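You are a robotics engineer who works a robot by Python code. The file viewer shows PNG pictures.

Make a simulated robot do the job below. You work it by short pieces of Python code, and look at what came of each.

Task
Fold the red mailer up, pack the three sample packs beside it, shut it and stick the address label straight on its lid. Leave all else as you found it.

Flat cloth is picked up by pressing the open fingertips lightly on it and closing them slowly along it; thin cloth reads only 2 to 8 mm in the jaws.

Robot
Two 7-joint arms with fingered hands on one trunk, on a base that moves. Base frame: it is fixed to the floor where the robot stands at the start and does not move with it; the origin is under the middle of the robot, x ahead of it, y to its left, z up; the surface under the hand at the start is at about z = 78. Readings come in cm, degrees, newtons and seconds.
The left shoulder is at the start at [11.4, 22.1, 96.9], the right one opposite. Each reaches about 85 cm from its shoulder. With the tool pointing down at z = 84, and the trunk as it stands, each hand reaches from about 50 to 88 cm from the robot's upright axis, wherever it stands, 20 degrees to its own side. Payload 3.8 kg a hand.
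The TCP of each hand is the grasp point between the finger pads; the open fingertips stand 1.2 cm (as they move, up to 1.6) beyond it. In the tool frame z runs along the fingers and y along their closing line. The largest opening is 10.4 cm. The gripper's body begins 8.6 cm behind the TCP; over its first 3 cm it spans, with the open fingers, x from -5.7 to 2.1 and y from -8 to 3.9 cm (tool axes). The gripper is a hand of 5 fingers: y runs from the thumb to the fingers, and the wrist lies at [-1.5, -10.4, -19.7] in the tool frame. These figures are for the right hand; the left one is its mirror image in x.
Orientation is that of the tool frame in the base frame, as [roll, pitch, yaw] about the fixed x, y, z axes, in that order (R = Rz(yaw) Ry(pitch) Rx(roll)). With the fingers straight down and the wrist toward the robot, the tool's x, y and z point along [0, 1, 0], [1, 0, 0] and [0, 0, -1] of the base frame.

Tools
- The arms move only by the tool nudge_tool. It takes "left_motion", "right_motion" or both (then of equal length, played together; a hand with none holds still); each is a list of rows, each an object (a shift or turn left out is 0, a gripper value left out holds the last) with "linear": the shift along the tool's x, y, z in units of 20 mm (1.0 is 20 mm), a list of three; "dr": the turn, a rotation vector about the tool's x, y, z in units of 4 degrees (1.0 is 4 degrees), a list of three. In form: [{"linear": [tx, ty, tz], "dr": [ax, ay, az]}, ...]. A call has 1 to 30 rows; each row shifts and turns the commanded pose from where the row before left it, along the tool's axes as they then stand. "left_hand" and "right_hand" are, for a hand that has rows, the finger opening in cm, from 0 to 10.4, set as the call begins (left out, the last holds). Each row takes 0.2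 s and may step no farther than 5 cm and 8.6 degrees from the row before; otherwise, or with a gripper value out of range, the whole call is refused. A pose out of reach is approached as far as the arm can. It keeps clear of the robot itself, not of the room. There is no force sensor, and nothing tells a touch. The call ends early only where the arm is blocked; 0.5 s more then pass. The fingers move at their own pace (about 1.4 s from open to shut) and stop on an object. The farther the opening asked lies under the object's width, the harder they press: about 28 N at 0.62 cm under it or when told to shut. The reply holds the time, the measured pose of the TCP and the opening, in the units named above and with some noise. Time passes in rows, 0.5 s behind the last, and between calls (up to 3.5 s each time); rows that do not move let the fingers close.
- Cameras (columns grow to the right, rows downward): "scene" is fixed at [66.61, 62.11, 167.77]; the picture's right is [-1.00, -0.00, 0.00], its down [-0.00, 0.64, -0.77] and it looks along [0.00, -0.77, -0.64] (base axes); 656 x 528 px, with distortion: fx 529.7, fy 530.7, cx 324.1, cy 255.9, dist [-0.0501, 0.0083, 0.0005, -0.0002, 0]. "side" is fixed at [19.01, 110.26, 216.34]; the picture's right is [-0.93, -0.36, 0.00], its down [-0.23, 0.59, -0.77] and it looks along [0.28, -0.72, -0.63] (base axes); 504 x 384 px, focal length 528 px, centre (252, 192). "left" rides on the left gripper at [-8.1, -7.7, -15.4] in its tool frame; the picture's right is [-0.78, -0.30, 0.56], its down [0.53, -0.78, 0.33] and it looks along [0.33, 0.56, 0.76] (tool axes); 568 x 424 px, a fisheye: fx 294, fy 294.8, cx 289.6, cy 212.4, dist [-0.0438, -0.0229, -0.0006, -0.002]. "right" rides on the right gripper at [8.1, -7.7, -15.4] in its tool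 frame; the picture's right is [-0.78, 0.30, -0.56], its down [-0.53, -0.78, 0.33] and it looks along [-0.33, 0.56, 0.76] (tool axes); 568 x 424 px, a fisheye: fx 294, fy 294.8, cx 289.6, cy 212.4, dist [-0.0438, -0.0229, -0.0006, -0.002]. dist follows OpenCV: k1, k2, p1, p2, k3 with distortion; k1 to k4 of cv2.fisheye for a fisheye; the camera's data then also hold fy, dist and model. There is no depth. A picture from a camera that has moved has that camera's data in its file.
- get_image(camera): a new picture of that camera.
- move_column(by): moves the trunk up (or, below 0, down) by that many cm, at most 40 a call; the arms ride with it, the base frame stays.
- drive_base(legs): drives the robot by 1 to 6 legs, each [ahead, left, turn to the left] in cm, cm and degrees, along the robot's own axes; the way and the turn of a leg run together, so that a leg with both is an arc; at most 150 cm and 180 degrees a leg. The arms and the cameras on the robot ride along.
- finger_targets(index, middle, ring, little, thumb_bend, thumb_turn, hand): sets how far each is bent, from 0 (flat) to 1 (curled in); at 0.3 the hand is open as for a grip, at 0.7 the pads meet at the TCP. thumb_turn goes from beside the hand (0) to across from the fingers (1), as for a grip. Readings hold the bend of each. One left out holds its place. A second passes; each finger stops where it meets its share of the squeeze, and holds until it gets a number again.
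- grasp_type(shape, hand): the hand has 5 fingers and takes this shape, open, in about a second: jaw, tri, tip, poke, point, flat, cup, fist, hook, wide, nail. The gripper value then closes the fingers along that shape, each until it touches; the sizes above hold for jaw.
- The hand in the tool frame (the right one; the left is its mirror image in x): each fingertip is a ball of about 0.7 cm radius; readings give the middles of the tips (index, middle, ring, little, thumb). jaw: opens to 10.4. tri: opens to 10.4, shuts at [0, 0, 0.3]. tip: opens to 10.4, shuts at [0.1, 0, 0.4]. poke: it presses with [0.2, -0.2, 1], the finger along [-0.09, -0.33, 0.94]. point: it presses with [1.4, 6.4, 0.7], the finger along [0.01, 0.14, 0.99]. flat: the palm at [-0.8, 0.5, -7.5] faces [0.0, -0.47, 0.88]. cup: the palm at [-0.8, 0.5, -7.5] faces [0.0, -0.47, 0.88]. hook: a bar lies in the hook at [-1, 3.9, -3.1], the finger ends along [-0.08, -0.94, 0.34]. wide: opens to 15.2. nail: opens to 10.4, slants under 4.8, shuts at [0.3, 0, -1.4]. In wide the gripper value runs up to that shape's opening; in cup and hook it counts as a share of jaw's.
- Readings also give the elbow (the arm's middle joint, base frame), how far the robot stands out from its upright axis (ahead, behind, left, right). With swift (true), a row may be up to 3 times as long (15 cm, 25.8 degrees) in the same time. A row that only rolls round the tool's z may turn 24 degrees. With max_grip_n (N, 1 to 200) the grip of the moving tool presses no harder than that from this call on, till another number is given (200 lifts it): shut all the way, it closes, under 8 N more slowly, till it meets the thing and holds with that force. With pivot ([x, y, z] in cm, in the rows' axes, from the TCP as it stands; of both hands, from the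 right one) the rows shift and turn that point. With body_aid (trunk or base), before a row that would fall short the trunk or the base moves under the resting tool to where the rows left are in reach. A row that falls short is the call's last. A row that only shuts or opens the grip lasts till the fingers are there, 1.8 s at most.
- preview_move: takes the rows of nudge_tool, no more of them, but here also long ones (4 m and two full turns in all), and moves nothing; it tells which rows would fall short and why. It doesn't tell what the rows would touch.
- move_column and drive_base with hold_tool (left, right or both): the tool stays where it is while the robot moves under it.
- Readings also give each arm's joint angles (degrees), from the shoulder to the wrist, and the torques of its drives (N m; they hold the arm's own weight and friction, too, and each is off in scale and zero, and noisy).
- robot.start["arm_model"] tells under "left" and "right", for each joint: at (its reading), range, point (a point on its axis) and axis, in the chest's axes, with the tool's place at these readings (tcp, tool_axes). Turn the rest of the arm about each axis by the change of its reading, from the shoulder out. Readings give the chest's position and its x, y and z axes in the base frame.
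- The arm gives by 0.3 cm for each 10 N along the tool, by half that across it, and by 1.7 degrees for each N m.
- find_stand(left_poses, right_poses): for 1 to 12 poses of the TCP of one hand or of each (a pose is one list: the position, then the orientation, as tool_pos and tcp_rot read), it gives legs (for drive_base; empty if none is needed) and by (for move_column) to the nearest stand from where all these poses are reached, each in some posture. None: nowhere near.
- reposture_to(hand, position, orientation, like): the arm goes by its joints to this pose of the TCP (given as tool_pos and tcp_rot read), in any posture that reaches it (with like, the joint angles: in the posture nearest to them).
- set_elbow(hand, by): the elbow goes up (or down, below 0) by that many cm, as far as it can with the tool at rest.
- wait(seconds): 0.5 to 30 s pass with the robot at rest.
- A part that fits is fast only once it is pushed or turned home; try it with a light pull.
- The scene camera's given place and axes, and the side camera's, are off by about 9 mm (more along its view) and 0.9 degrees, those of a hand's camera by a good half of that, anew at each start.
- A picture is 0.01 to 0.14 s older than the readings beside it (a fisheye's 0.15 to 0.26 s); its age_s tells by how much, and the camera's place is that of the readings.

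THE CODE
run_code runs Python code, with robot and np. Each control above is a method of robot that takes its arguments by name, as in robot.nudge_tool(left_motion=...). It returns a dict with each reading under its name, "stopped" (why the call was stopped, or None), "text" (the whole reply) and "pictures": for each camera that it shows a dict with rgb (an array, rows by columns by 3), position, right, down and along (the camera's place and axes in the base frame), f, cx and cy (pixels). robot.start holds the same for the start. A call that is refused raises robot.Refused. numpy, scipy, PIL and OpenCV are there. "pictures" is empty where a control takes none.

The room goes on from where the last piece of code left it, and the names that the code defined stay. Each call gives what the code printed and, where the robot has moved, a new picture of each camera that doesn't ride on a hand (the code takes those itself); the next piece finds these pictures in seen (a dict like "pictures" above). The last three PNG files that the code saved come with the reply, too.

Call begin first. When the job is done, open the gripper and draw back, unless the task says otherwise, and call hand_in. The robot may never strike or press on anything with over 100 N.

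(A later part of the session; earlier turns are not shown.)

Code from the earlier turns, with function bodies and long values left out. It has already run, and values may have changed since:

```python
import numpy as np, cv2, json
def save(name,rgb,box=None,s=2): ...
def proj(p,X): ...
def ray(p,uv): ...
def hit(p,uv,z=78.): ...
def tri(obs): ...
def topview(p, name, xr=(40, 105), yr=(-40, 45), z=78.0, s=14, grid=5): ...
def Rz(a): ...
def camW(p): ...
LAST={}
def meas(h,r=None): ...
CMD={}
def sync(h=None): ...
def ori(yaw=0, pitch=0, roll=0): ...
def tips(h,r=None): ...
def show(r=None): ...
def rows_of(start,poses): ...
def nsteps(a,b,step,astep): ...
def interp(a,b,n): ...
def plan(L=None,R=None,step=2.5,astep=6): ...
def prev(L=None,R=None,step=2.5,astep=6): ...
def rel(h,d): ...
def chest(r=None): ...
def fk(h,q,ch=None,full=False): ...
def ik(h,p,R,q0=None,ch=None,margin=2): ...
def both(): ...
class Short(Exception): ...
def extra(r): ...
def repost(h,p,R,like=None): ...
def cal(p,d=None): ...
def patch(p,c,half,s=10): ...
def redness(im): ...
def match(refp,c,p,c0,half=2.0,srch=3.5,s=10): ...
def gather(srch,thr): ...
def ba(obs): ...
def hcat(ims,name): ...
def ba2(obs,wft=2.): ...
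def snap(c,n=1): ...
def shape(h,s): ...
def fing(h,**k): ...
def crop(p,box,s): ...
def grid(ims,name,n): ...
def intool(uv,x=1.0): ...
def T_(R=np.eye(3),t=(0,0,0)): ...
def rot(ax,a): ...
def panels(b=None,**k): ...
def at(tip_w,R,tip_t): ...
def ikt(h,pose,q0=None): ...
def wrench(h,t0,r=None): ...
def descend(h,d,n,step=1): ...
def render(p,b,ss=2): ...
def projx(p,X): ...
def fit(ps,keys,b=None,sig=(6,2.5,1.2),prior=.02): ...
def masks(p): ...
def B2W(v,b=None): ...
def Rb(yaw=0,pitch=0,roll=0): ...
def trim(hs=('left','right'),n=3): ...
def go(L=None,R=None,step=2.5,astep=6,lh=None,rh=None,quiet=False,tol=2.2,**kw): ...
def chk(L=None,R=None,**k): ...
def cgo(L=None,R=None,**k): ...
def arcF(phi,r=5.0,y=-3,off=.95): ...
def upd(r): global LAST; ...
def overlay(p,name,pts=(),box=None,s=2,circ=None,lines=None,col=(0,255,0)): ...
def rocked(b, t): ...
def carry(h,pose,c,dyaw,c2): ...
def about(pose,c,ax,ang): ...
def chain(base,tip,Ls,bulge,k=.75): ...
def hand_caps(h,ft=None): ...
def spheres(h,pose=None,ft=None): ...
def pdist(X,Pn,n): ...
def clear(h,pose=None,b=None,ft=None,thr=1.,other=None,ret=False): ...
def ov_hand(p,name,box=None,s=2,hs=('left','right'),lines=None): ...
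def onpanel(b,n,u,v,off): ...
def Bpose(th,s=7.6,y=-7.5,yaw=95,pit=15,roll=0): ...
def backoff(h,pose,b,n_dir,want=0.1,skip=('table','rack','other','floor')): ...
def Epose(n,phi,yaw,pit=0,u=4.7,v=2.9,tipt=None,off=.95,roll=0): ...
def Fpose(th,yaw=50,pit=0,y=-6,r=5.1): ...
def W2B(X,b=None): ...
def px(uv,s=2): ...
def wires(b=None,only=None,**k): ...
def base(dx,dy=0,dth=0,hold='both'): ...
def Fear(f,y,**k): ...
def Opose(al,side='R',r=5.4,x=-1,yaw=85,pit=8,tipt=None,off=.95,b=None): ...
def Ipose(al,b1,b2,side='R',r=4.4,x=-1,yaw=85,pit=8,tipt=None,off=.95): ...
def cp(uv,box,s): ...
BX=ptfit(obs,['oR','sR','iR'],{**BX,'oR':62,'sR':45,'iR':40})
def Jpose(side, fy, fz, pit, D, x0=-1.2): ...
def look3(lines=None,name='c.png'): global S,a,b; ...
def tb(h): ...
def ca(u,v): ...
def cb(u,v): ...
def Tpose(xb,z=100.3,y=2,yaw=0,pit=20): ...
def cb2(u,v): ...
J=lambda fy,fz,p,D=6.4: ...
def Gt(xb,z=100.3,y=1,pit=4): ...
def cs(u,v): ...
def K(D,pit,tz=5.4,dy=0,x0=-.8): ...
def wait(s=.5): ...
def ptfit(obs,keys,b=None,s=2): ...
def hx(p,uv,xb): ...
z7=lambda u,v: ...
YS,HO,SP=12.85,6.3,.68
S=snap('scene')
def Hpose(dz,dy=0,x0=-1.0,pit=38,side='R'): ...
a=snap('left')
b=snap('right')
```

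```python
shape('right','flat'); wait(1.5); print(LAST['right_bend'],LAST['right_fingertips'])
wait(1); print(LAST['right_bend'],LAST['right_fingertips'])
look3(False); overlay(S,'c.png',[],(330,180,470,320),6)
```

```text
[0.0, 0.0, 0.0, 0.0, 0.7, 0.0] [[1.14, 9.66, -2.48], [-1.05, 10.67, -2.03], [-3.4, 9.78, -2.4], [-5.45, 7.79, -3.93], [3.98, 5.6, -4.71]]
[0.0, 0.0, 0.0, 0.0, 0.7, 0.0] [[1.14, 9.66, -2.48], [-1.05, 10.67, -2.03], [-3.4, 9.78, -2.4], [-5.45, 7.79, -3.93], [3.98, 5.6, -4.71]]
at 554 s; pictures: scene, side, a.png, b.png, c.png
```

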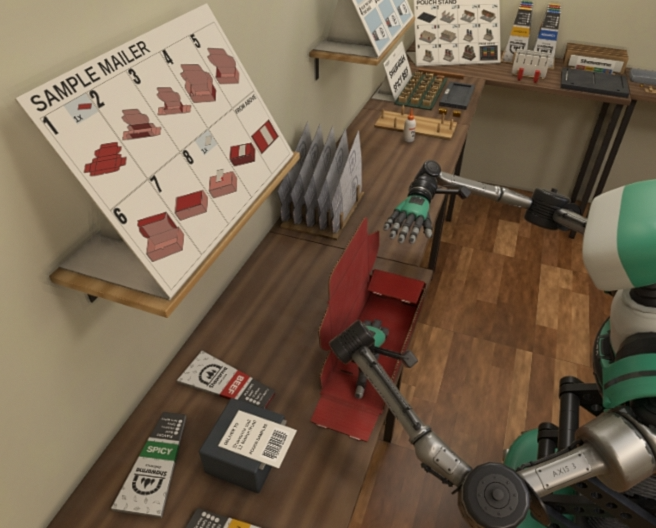

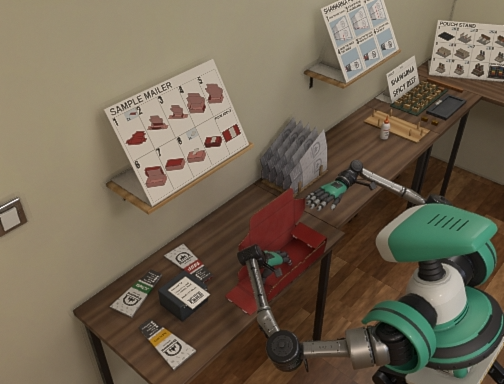

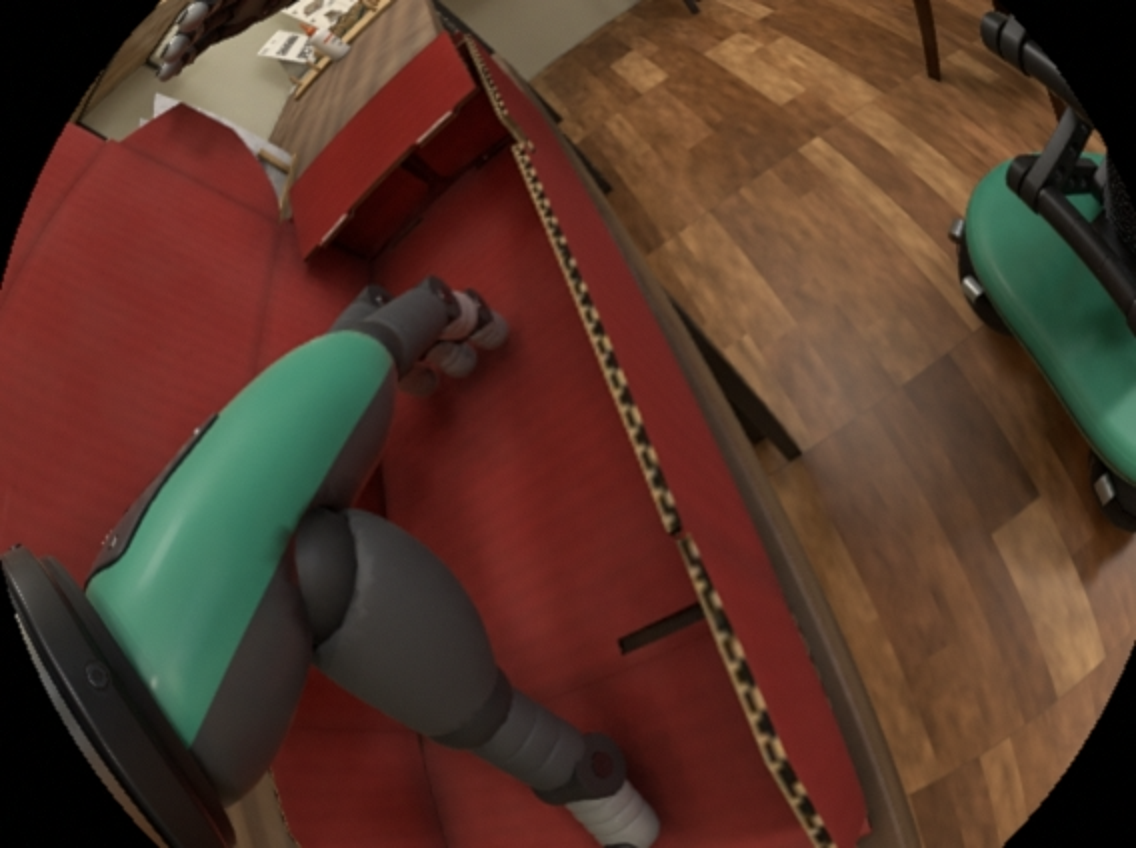

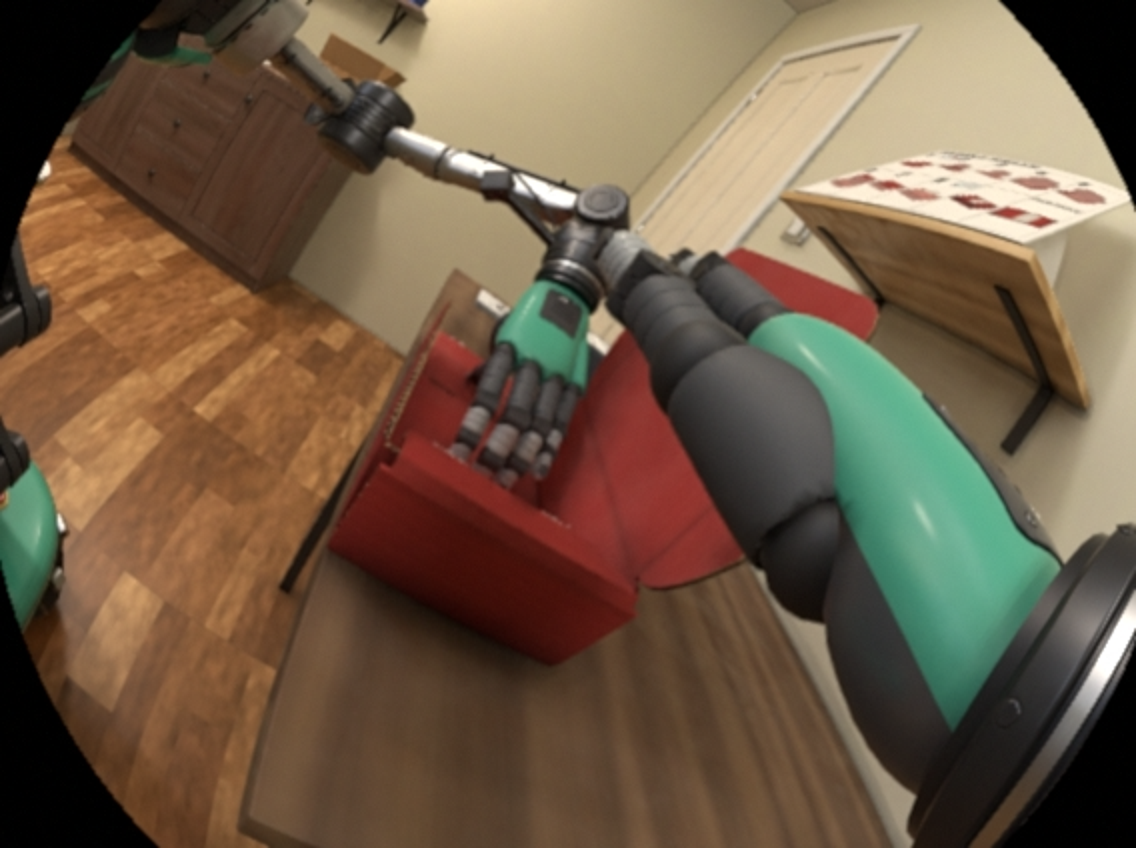

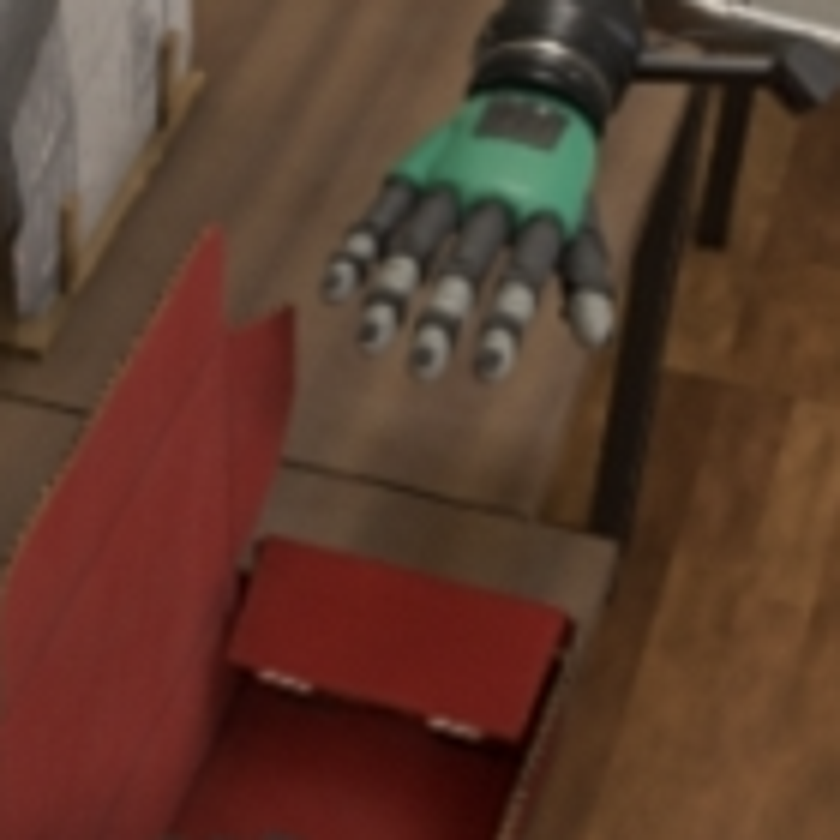

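```python
fing('right',thumb_bend=0,thumb_turn=0); wait(1); print(LAST['right_bend'],LAST['right_fingertips'])
PC=np.array([0,5.0,-6.05])+.95*np.array([0,-.58,.815])   # underside of the proximal links, 3.2 cm from the knuckle
def Rp(y,z,x0=-.8,pit=42,side='R'):
    s=1 if side=='L' else -1
    return at(B2W([x0,s*(YS-y),78.13+z]),Rb(-90*s,pit),PC)
for p in [Rp(-1.5,8.5),Rp(-1.2,6.9),Rp(.5,6.9),Rp(.5,6.4)]: print(clear('right',p,{**BX,'oR':90}))
cgo(R=[Rp(-1.5,8.5)],step=2,quiet=True)
go(R=Rp(-1.2,7.5),step=.5,quiet=True)
descend('right',[0,0,-.25],4,step=.25)
a=snap('left'); save('a.png',a['rgb'],(0,0,300,170),4)
b=snap('right'); overlay(b,'b.png')
```

```text
[0.0, 0.0, 0.0, 0.0, 0.05, 0.0] [[1.14, 9.66, -2.48], [-1.05, 10.67, -2.03], [-3.4, 9.78, -2.4], [-5.5, 7.56, -3.74], [10.76, -4.41, -8.89]]
{'wR': (0.9, 'lit1')}
{'oR': (0.6, 'mid1'), 'sR': (0.1, 'mid1'), 'iR': (0.1, 'mid1')}
{'oR': (0.4, 'mid1'), 'sR': (-0.1, 'mid1'), 'iR': (-0.1, 'mid1')}
{'eBR': (0.7, 'ring1'), 'oR': (-0.1, 'mid1'), 'sR': (-0.6, 'mid1'), 'iR': (-0.6, 'mid1')}
[56.88 -9.54 78.48] err [-0.04 -0.11 -0.02] rot [-0.1  -0.2   0.23] F [ 1.9  1.9 -0.3] tipz [86.75 87.1  86.79 86.31 82.09] dtip [0. 0. 0. 0. 0.]
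[56.88 -9.54 78.23] err [-0.05 -0.14 -0.11] rot [-0.1  -0.2   0.13] F [0.6 0.4 0.2] tipz [86.41 86.76 86.45 85.97 81.75] dtip [0. 0. 0. 0. 0.]
[56.88 -9.54 77.98] err [-0.13 -0.24 -0.  ] rot [-0.1  -0.2   0.13] F [ 0.1 -0.1  0.8] tipz [86.27 86.62 86.31 85.83 81.61] dtip [0. 0. 0. 0. 0.]
[56.88 -9.54 77.73] err [ 0.02 -0.02 -0.11] rot [-0.1  -0.3   0.13] F [ 1.2 -0.4  0.7] tipz [85.91 86.26 85.96 85.48 81.24] dtip [0. 0. 0. 0. 0.]
at 561 s; pictures: scene, side, a.png, b.png
```

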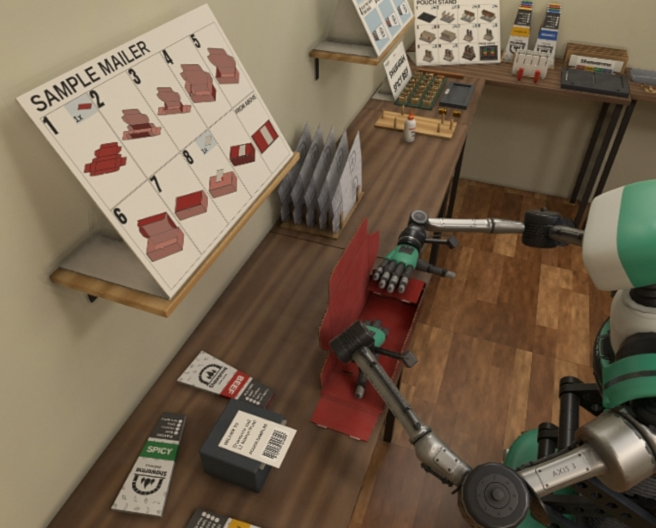

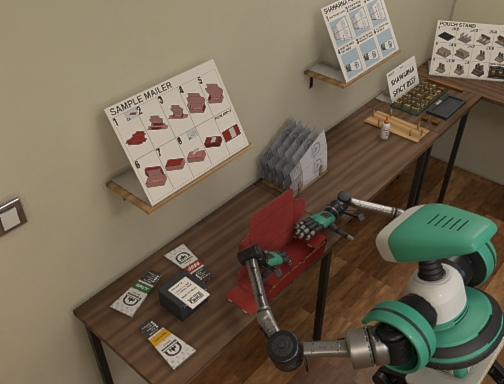

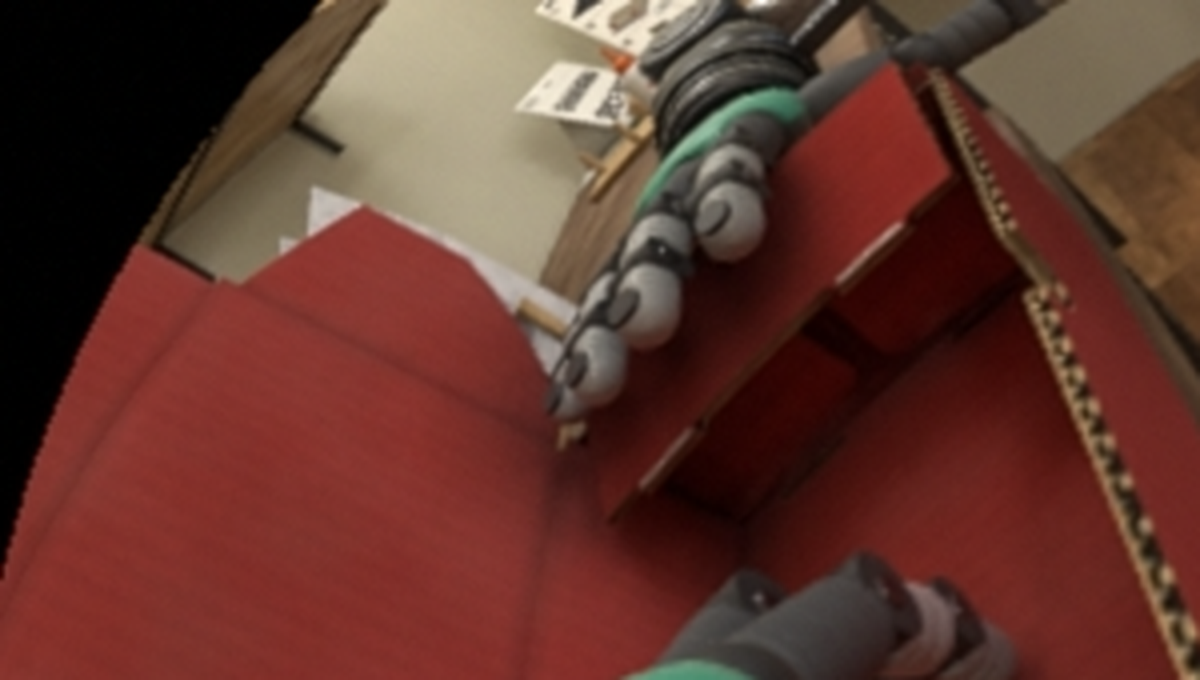

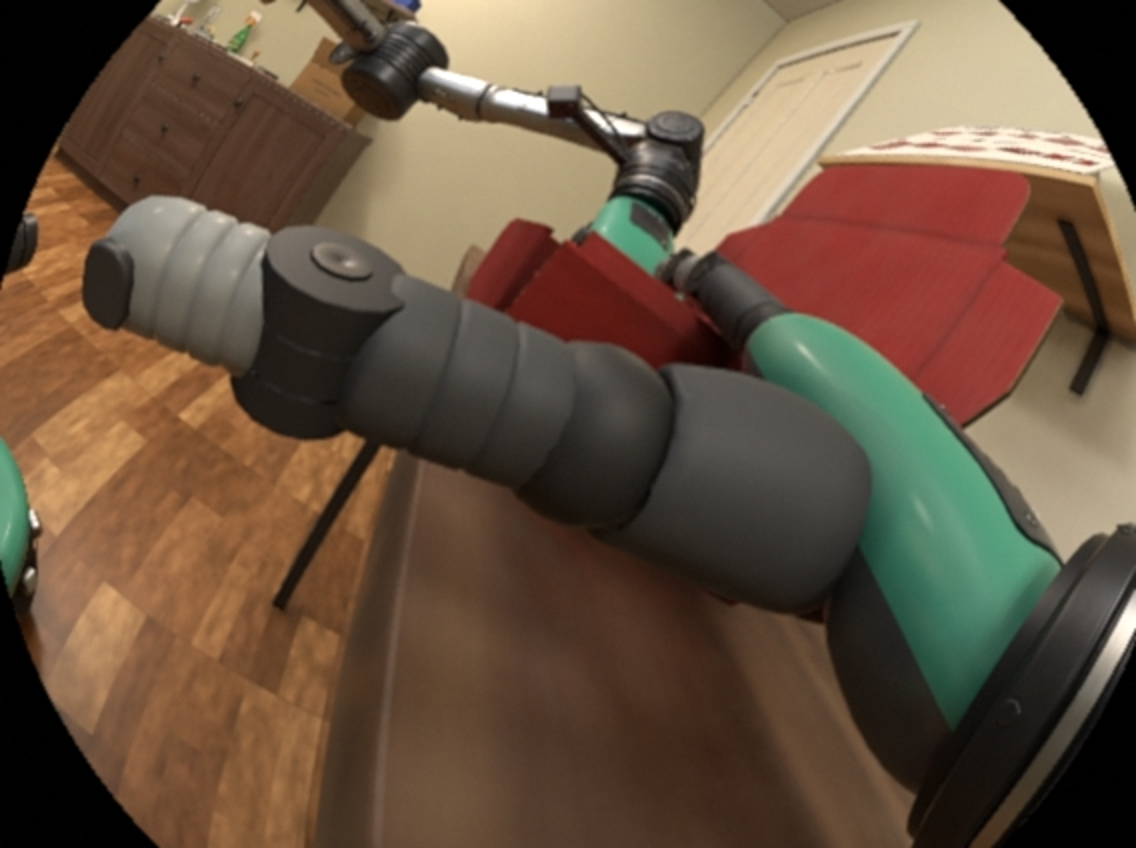

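```python
T0=np.array(LAST['right_joint torques'])
def st(h='right',t0=None):
    p,R=meas(h); print(W2B(CMD[h][0]).round(2),'err',(p-CMD[h][0]).round(2),'F',wrench(h,T0 if t0 is None else t0).round(1),'tipz',tips(h)[:,2].round(2))
for y,z in [(-1.2,6.3),(-.7,6.3),(-.2,6.3),(.3,6.3),(.8,6.3)]:
    go(R=Rp(y,z),step=.3,quiet=True); st()
a=snap('left'); save('a.png',a['rgb'],(0,0,300,170),4)
b=snap('right'); save('b.png',b['rgb'],(210,80,400,200),6)
```

```text
[ -0.8  -13.83  77.53] err [-0.04 -0.03 -0.01] F [0.1 1.2 1.7] tipz [85.81 86.16 85.86 85.54 81.12]
[ -0.8  -13.33  77.53] err [-0.02 -0.14  0.02] F [-0.1 -0.5  1.9] tipz [85.85 86.2  85.9  85.56 81.11]
[ -0.8  -12.83  77.53] err [-0.08 -0.12  0.04] F [ 0.2 -0.6  2.3] tipz [85.87 86.23 85.92 85.59 81.11]
[ -0.8  -12.33  77.53] err [-0.01 -0.04  0.06] F [-0.1  0.   1.7] tipz [85.9  86.26 85.95 85.61 81.14]
[ -0.8  -11.83  77.53] err [-0.07 -0.22  0.07] F [1.6 0.6 2.4] tipz [85.91 86.27 85.96 85.62 81.15]
at 565 s; pictures: scene, side, a.png, b.png
```

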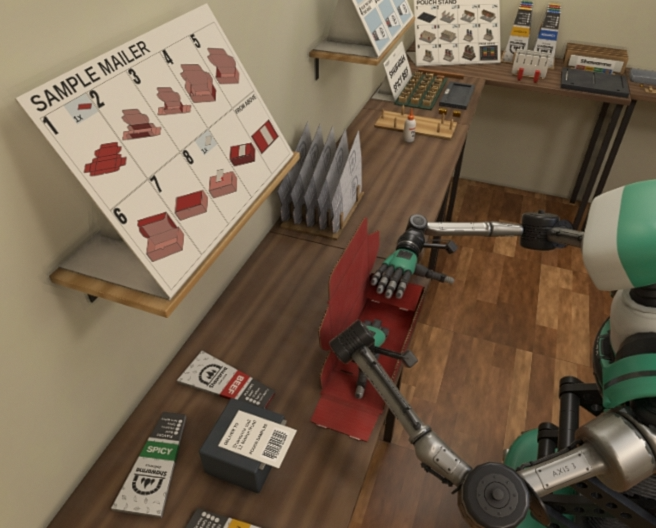

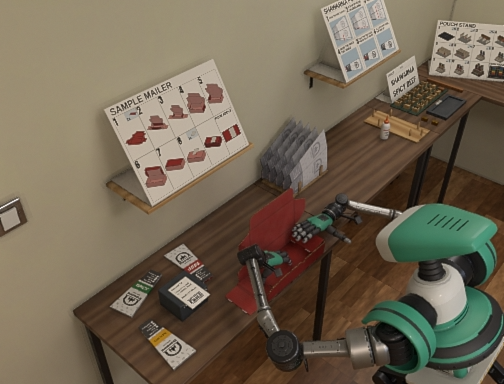

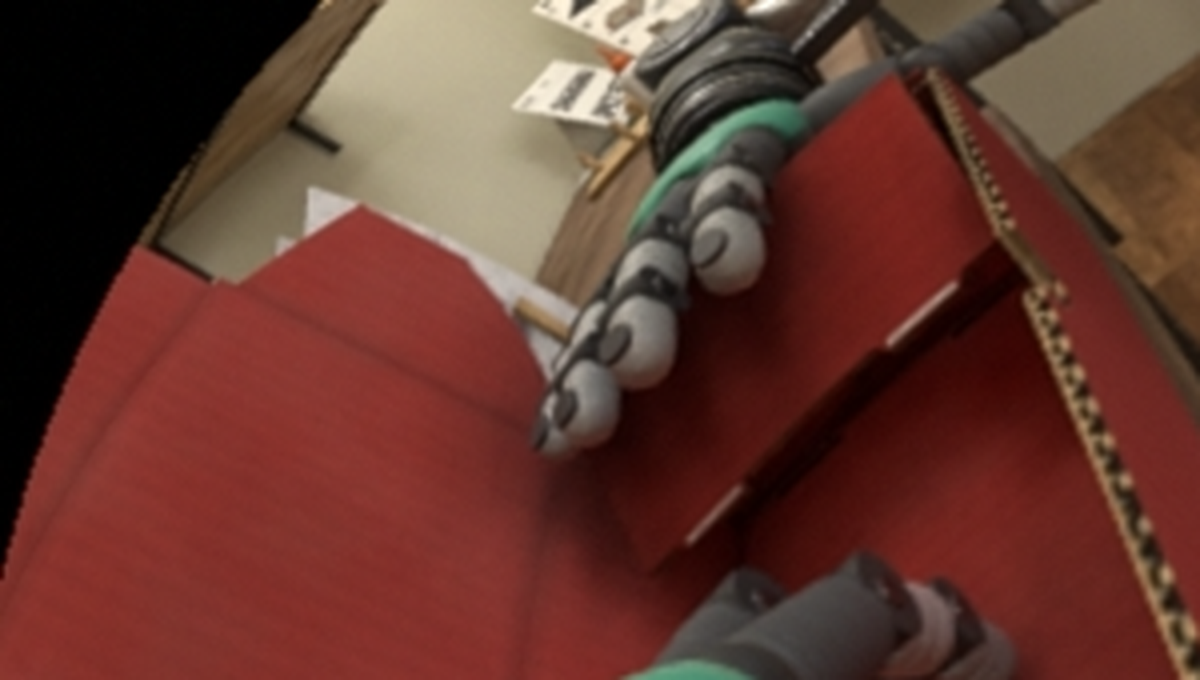

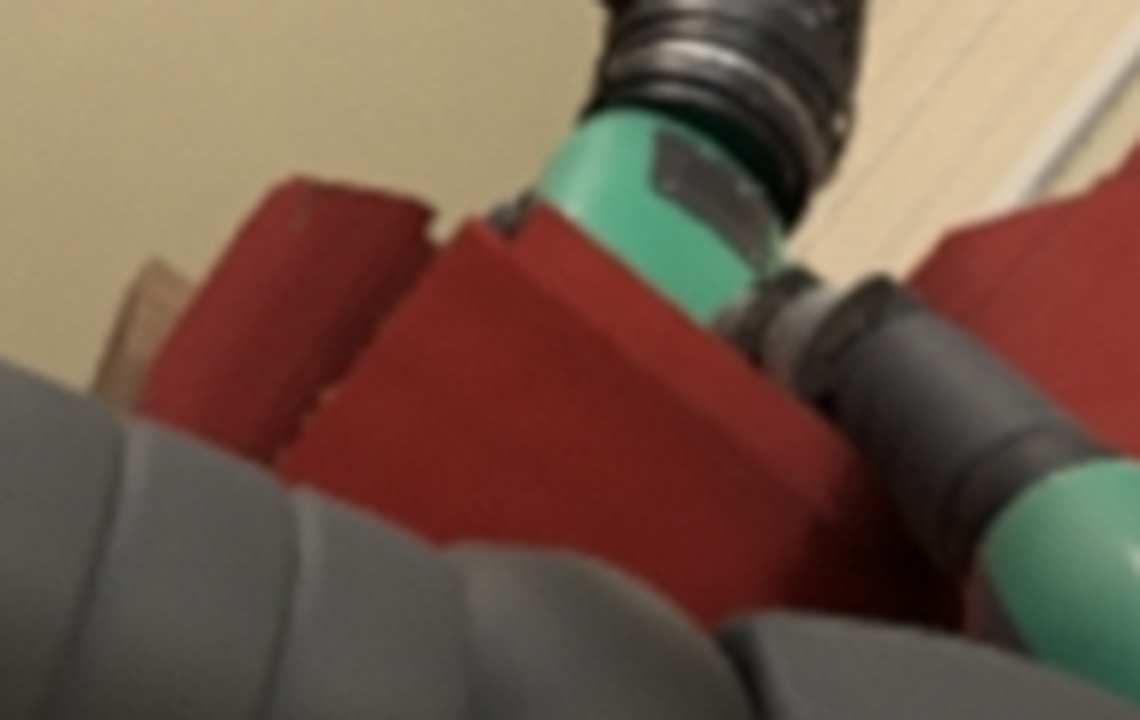

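```python
ims=[]
for y,z in [(1.2,6.1),(1.4,5.85),(1.5,5.6),(1.5,5.35),(1.5,5.1)]:
    go(R=Rp(y,z),step=.25,quiet=True); st()
    a=snap('left'); ims.append(a['rgb'][0:170,60:290])
from PIL import Image
Image.fromarray(np.vstack([np.hstack(ims[:3]),np.hstack(ims[3:]+[ims[-1]*0])])).resize((1380,680),Image.BICUBIC).save('a.png')
b=snap('right'); save('b.png',b['rgb'],(210,80,400,200),6)
```

```text
[ -0.8  -11.43  77.33] err [-0.06 -0.27  0.21] F [-0.7 -3.8  3.6] tipz [85.88 86.26 85.95 85.61 80.96]
[ -0.8  -11.23  77.08] err [ 0.02 -0.34  0.42] F [ 2.1 -3.   5.3] tipz [85.86 86.24 85.94 85.59 80.87]
[ -0.8  -11.13  76.83] err [ 0.08 -0.32  0.56] F [-1.1 -5.7  8.7] tipz [85.79 86.14 85.85 85.5  80.71]
[ -0.8  -11.13  76.58] err [ 0.07 -0.29  0.78] F [-3.  -4.4 11.6] tipz [85.9  86.11 85.95 85.47 80.68]
[ -0.8  -11.13  76.33] err [ 0.05 -0.25  0.89] F [-1.5 -3.1 12.4] tipz [85.75 85.96 85.8  85.33 80.56]
at 569 s; pictures: scene, side, a.png, b.png
```

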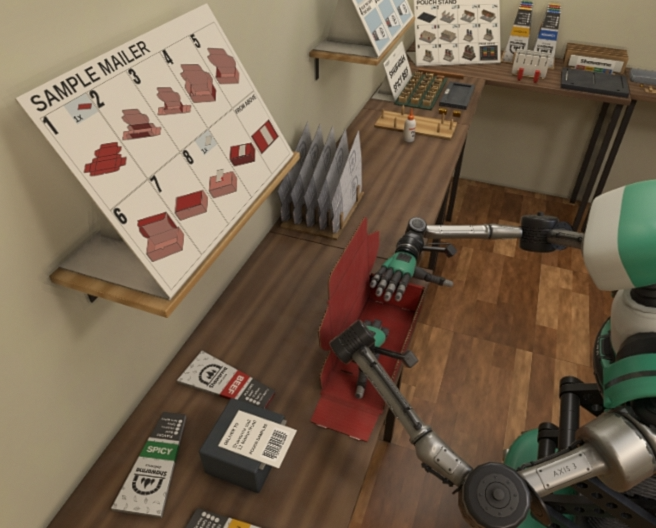

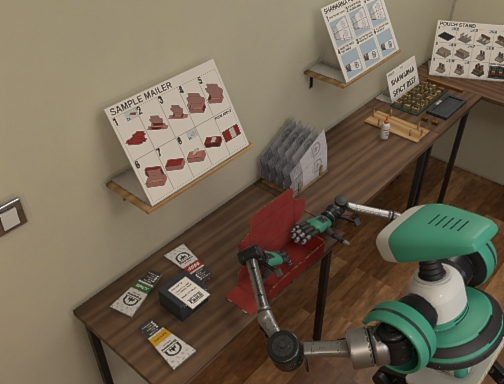

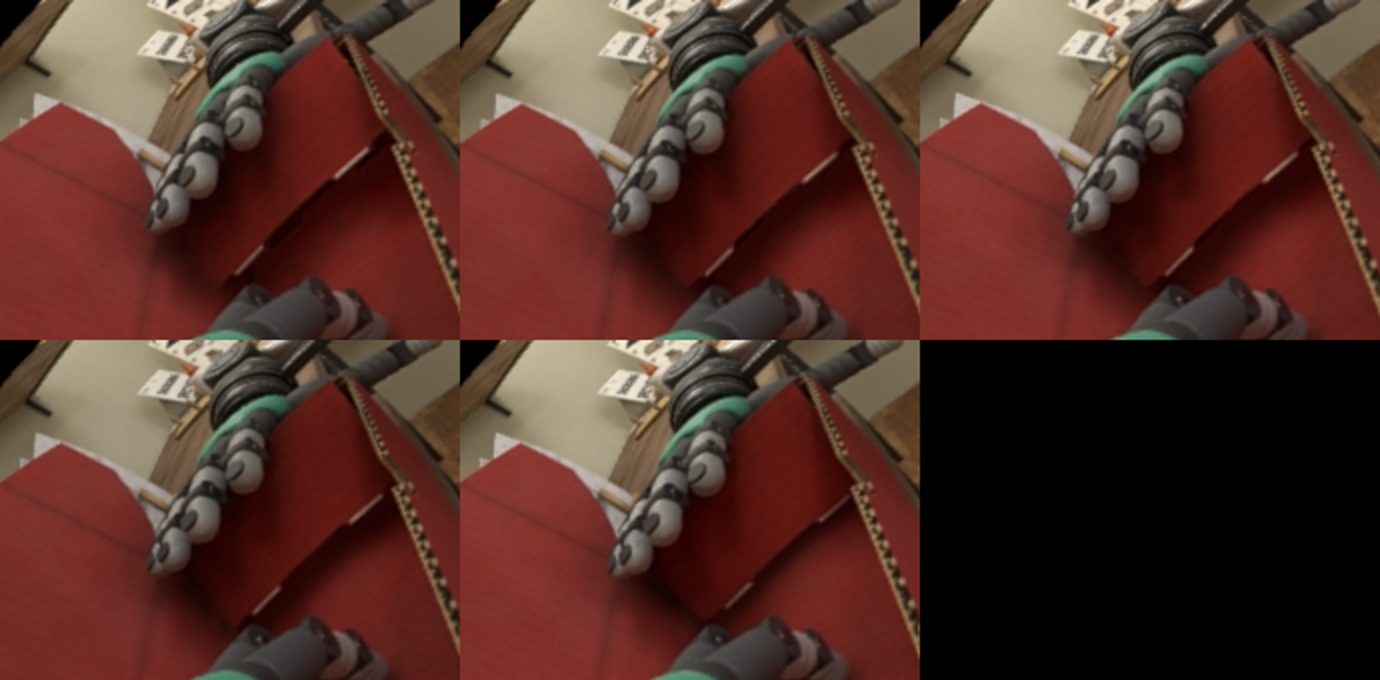

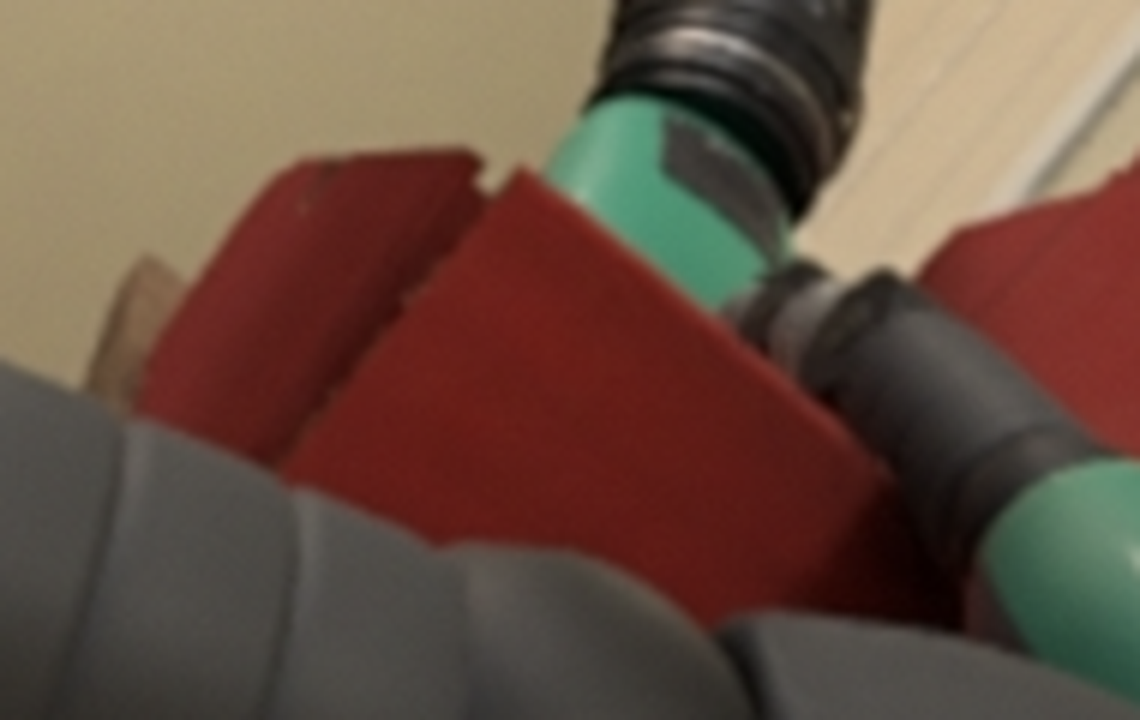

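```python
for y,z in [(1.5,4.85),(1.5,4.6)]:
    go(R=Rp(y,z),step=.25,quiet=True); st()
a=snap('left'); save('a.png',a['rgb'],(120,0,290,160),6)
b=snap('right'); save('b.png',b['rgb'],(210,80,400,200),6)
S=snap('scene'); overlay(S,'c.png',[],(260,190,470,450),4,lines=wires(BX,['lid','B','eBL','wL','wR','tuck']))
```

```text
[ -0.8  -11.13  76.08] err [-0.05 -0.42  1.21] F [-1.4 -3.1 14. ] tipz [85.8  86.01 85.86 85.4  80.64]
[ -0.8  -11.13  75.83] err [-0.03 -0.43  1.43] F [-1.7 -2.7 18.2] tipz [85.78 86.   85.84 85.45 80.57]
at 570 s; pictures: scene, side, a.png, b.png, c.png
```

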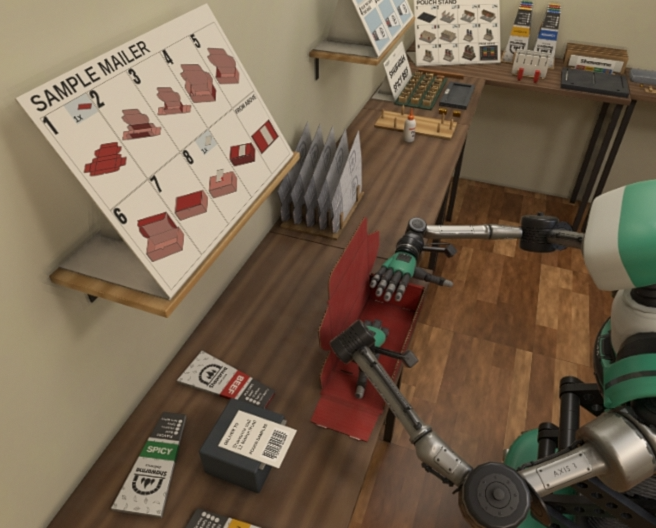

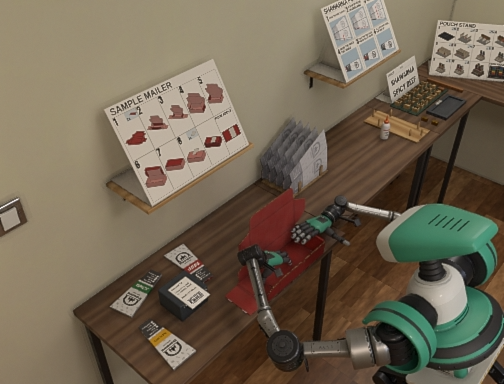

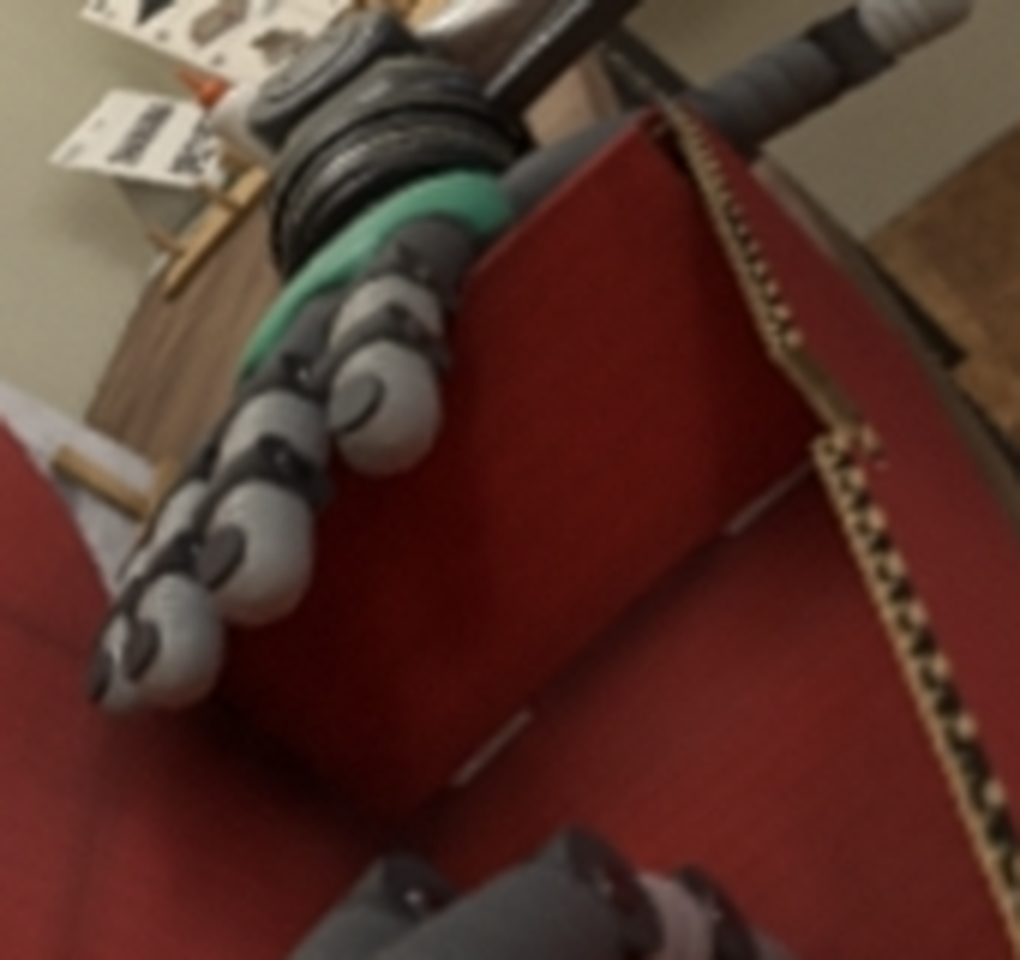

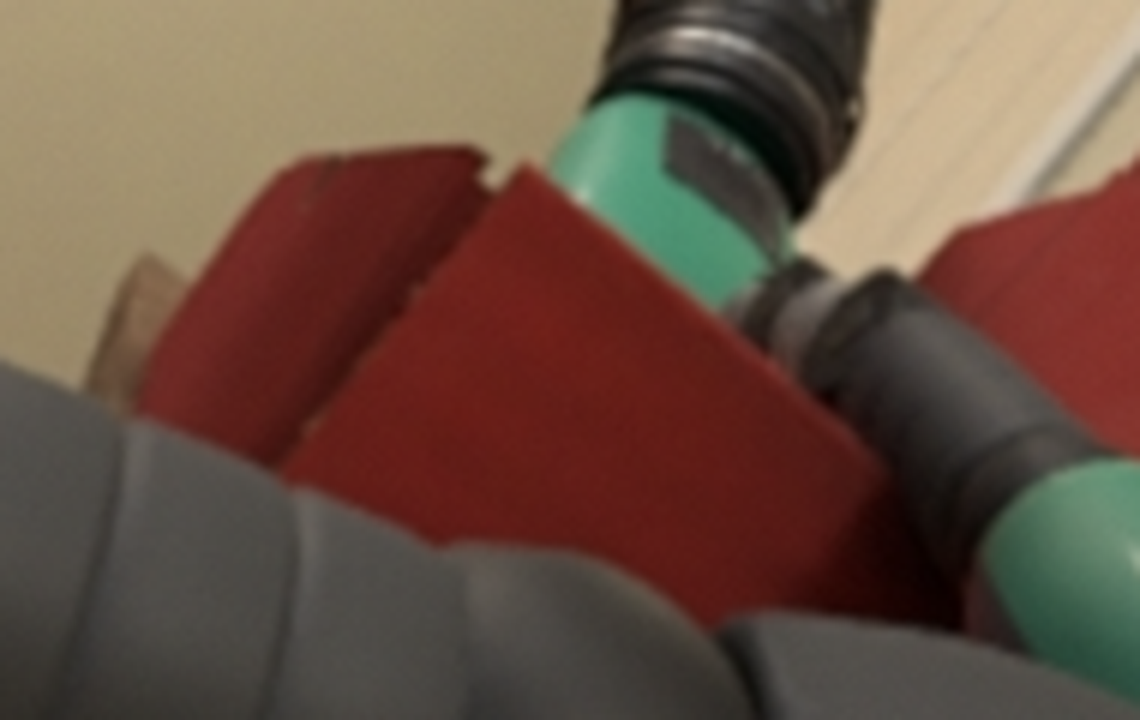

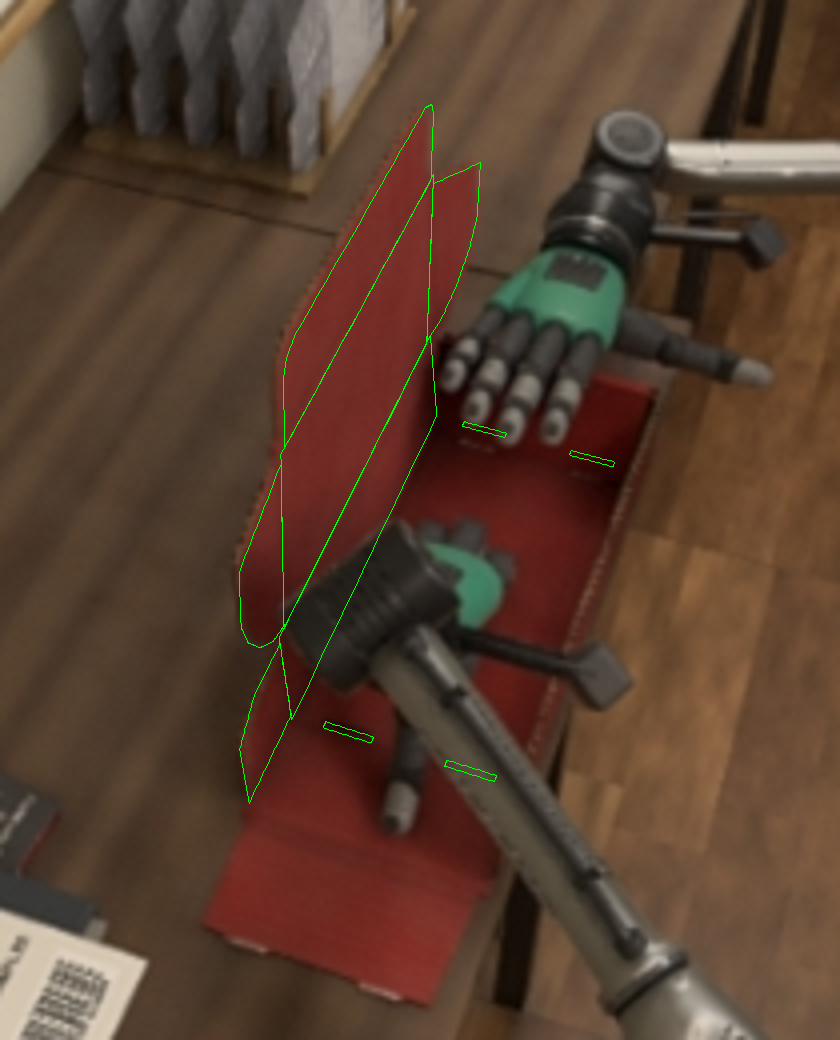

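```python
go(L=(B2W([-.8,8.5,78.6]),Rb(-89,0)),step=.6,quiet=True)
go(L=(B2W([-.8,8.5,86]),Rb(-89,0)),step=2,quiet=True)
shape('left','flat'); wait(1); print(LAST['left_fingertips']); st()
LM=np.array(LAST['left_fingertips'][1])
def Lpush(y,z=79.9,x=.3,pit=12): return at(B2W([x,y,z]),Rb(-90,pit),LM)
bb={**BX,'oR':90,'sR':88,'iR':70}
for p in [Lpush(0,86),Lpush(-3),Lpush(-7),Lpush(-11.4)]: print(clear('left',p,bb))
cgo(L=[Lpush(0,85),Lpush(-3),Lpush(-7.5)],step=1.5,quiet=True); show()
look3(False)
```

```text
[[-1.1, 9.58, -2.48], [1.07, 10.57, -1.86], [3.31, 9.68, -2.43], [5.51, 7.61, -3.77], [-4.04, 5.64, -4.72]]
[ -0.8  -11.13  75.83] err [ 0.01 -0.42  1.41] F [-2.9 -2.7 19.2] tipz [85.82 85.99 85.83 85.44 80.59]
{}
{'floor': (0.9, 'mid3'), 'F': (0.9, 'th3')}
{'floor': (0.9, 'mid3'), 'F': (0.9, 'th3'), 'other': (2.6, 'ring2', 'ring3')}
{'floor': (0.9, 'mid3'), 'F': (0.9, 'th3'), 'eFR': (0.5, 'mid3'), 'oR': (0.6, 'mid3'), 'iR': (-0.8, 'ring3'), 'other': (0.7, 'ring1', 'ring3')}
left [57.22  6.58 75.67]  err [ 0.13 -0.16 -0.21] ang 0.3 gap 9.59 q [86.2, 37.5, -59.1, 81.2, 107.9, -71.9, -57.2]
right [56.92 -7.26 77.24]  err [ 0.01 -0.42  1.41] ang 1.4 gap 16.82 q [74.6, 42.9, -54.3, 78.1, 139.8, -63.8, -83.3]
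at 578 s; pictures: scene, side, a.png, b.png, c.png
```

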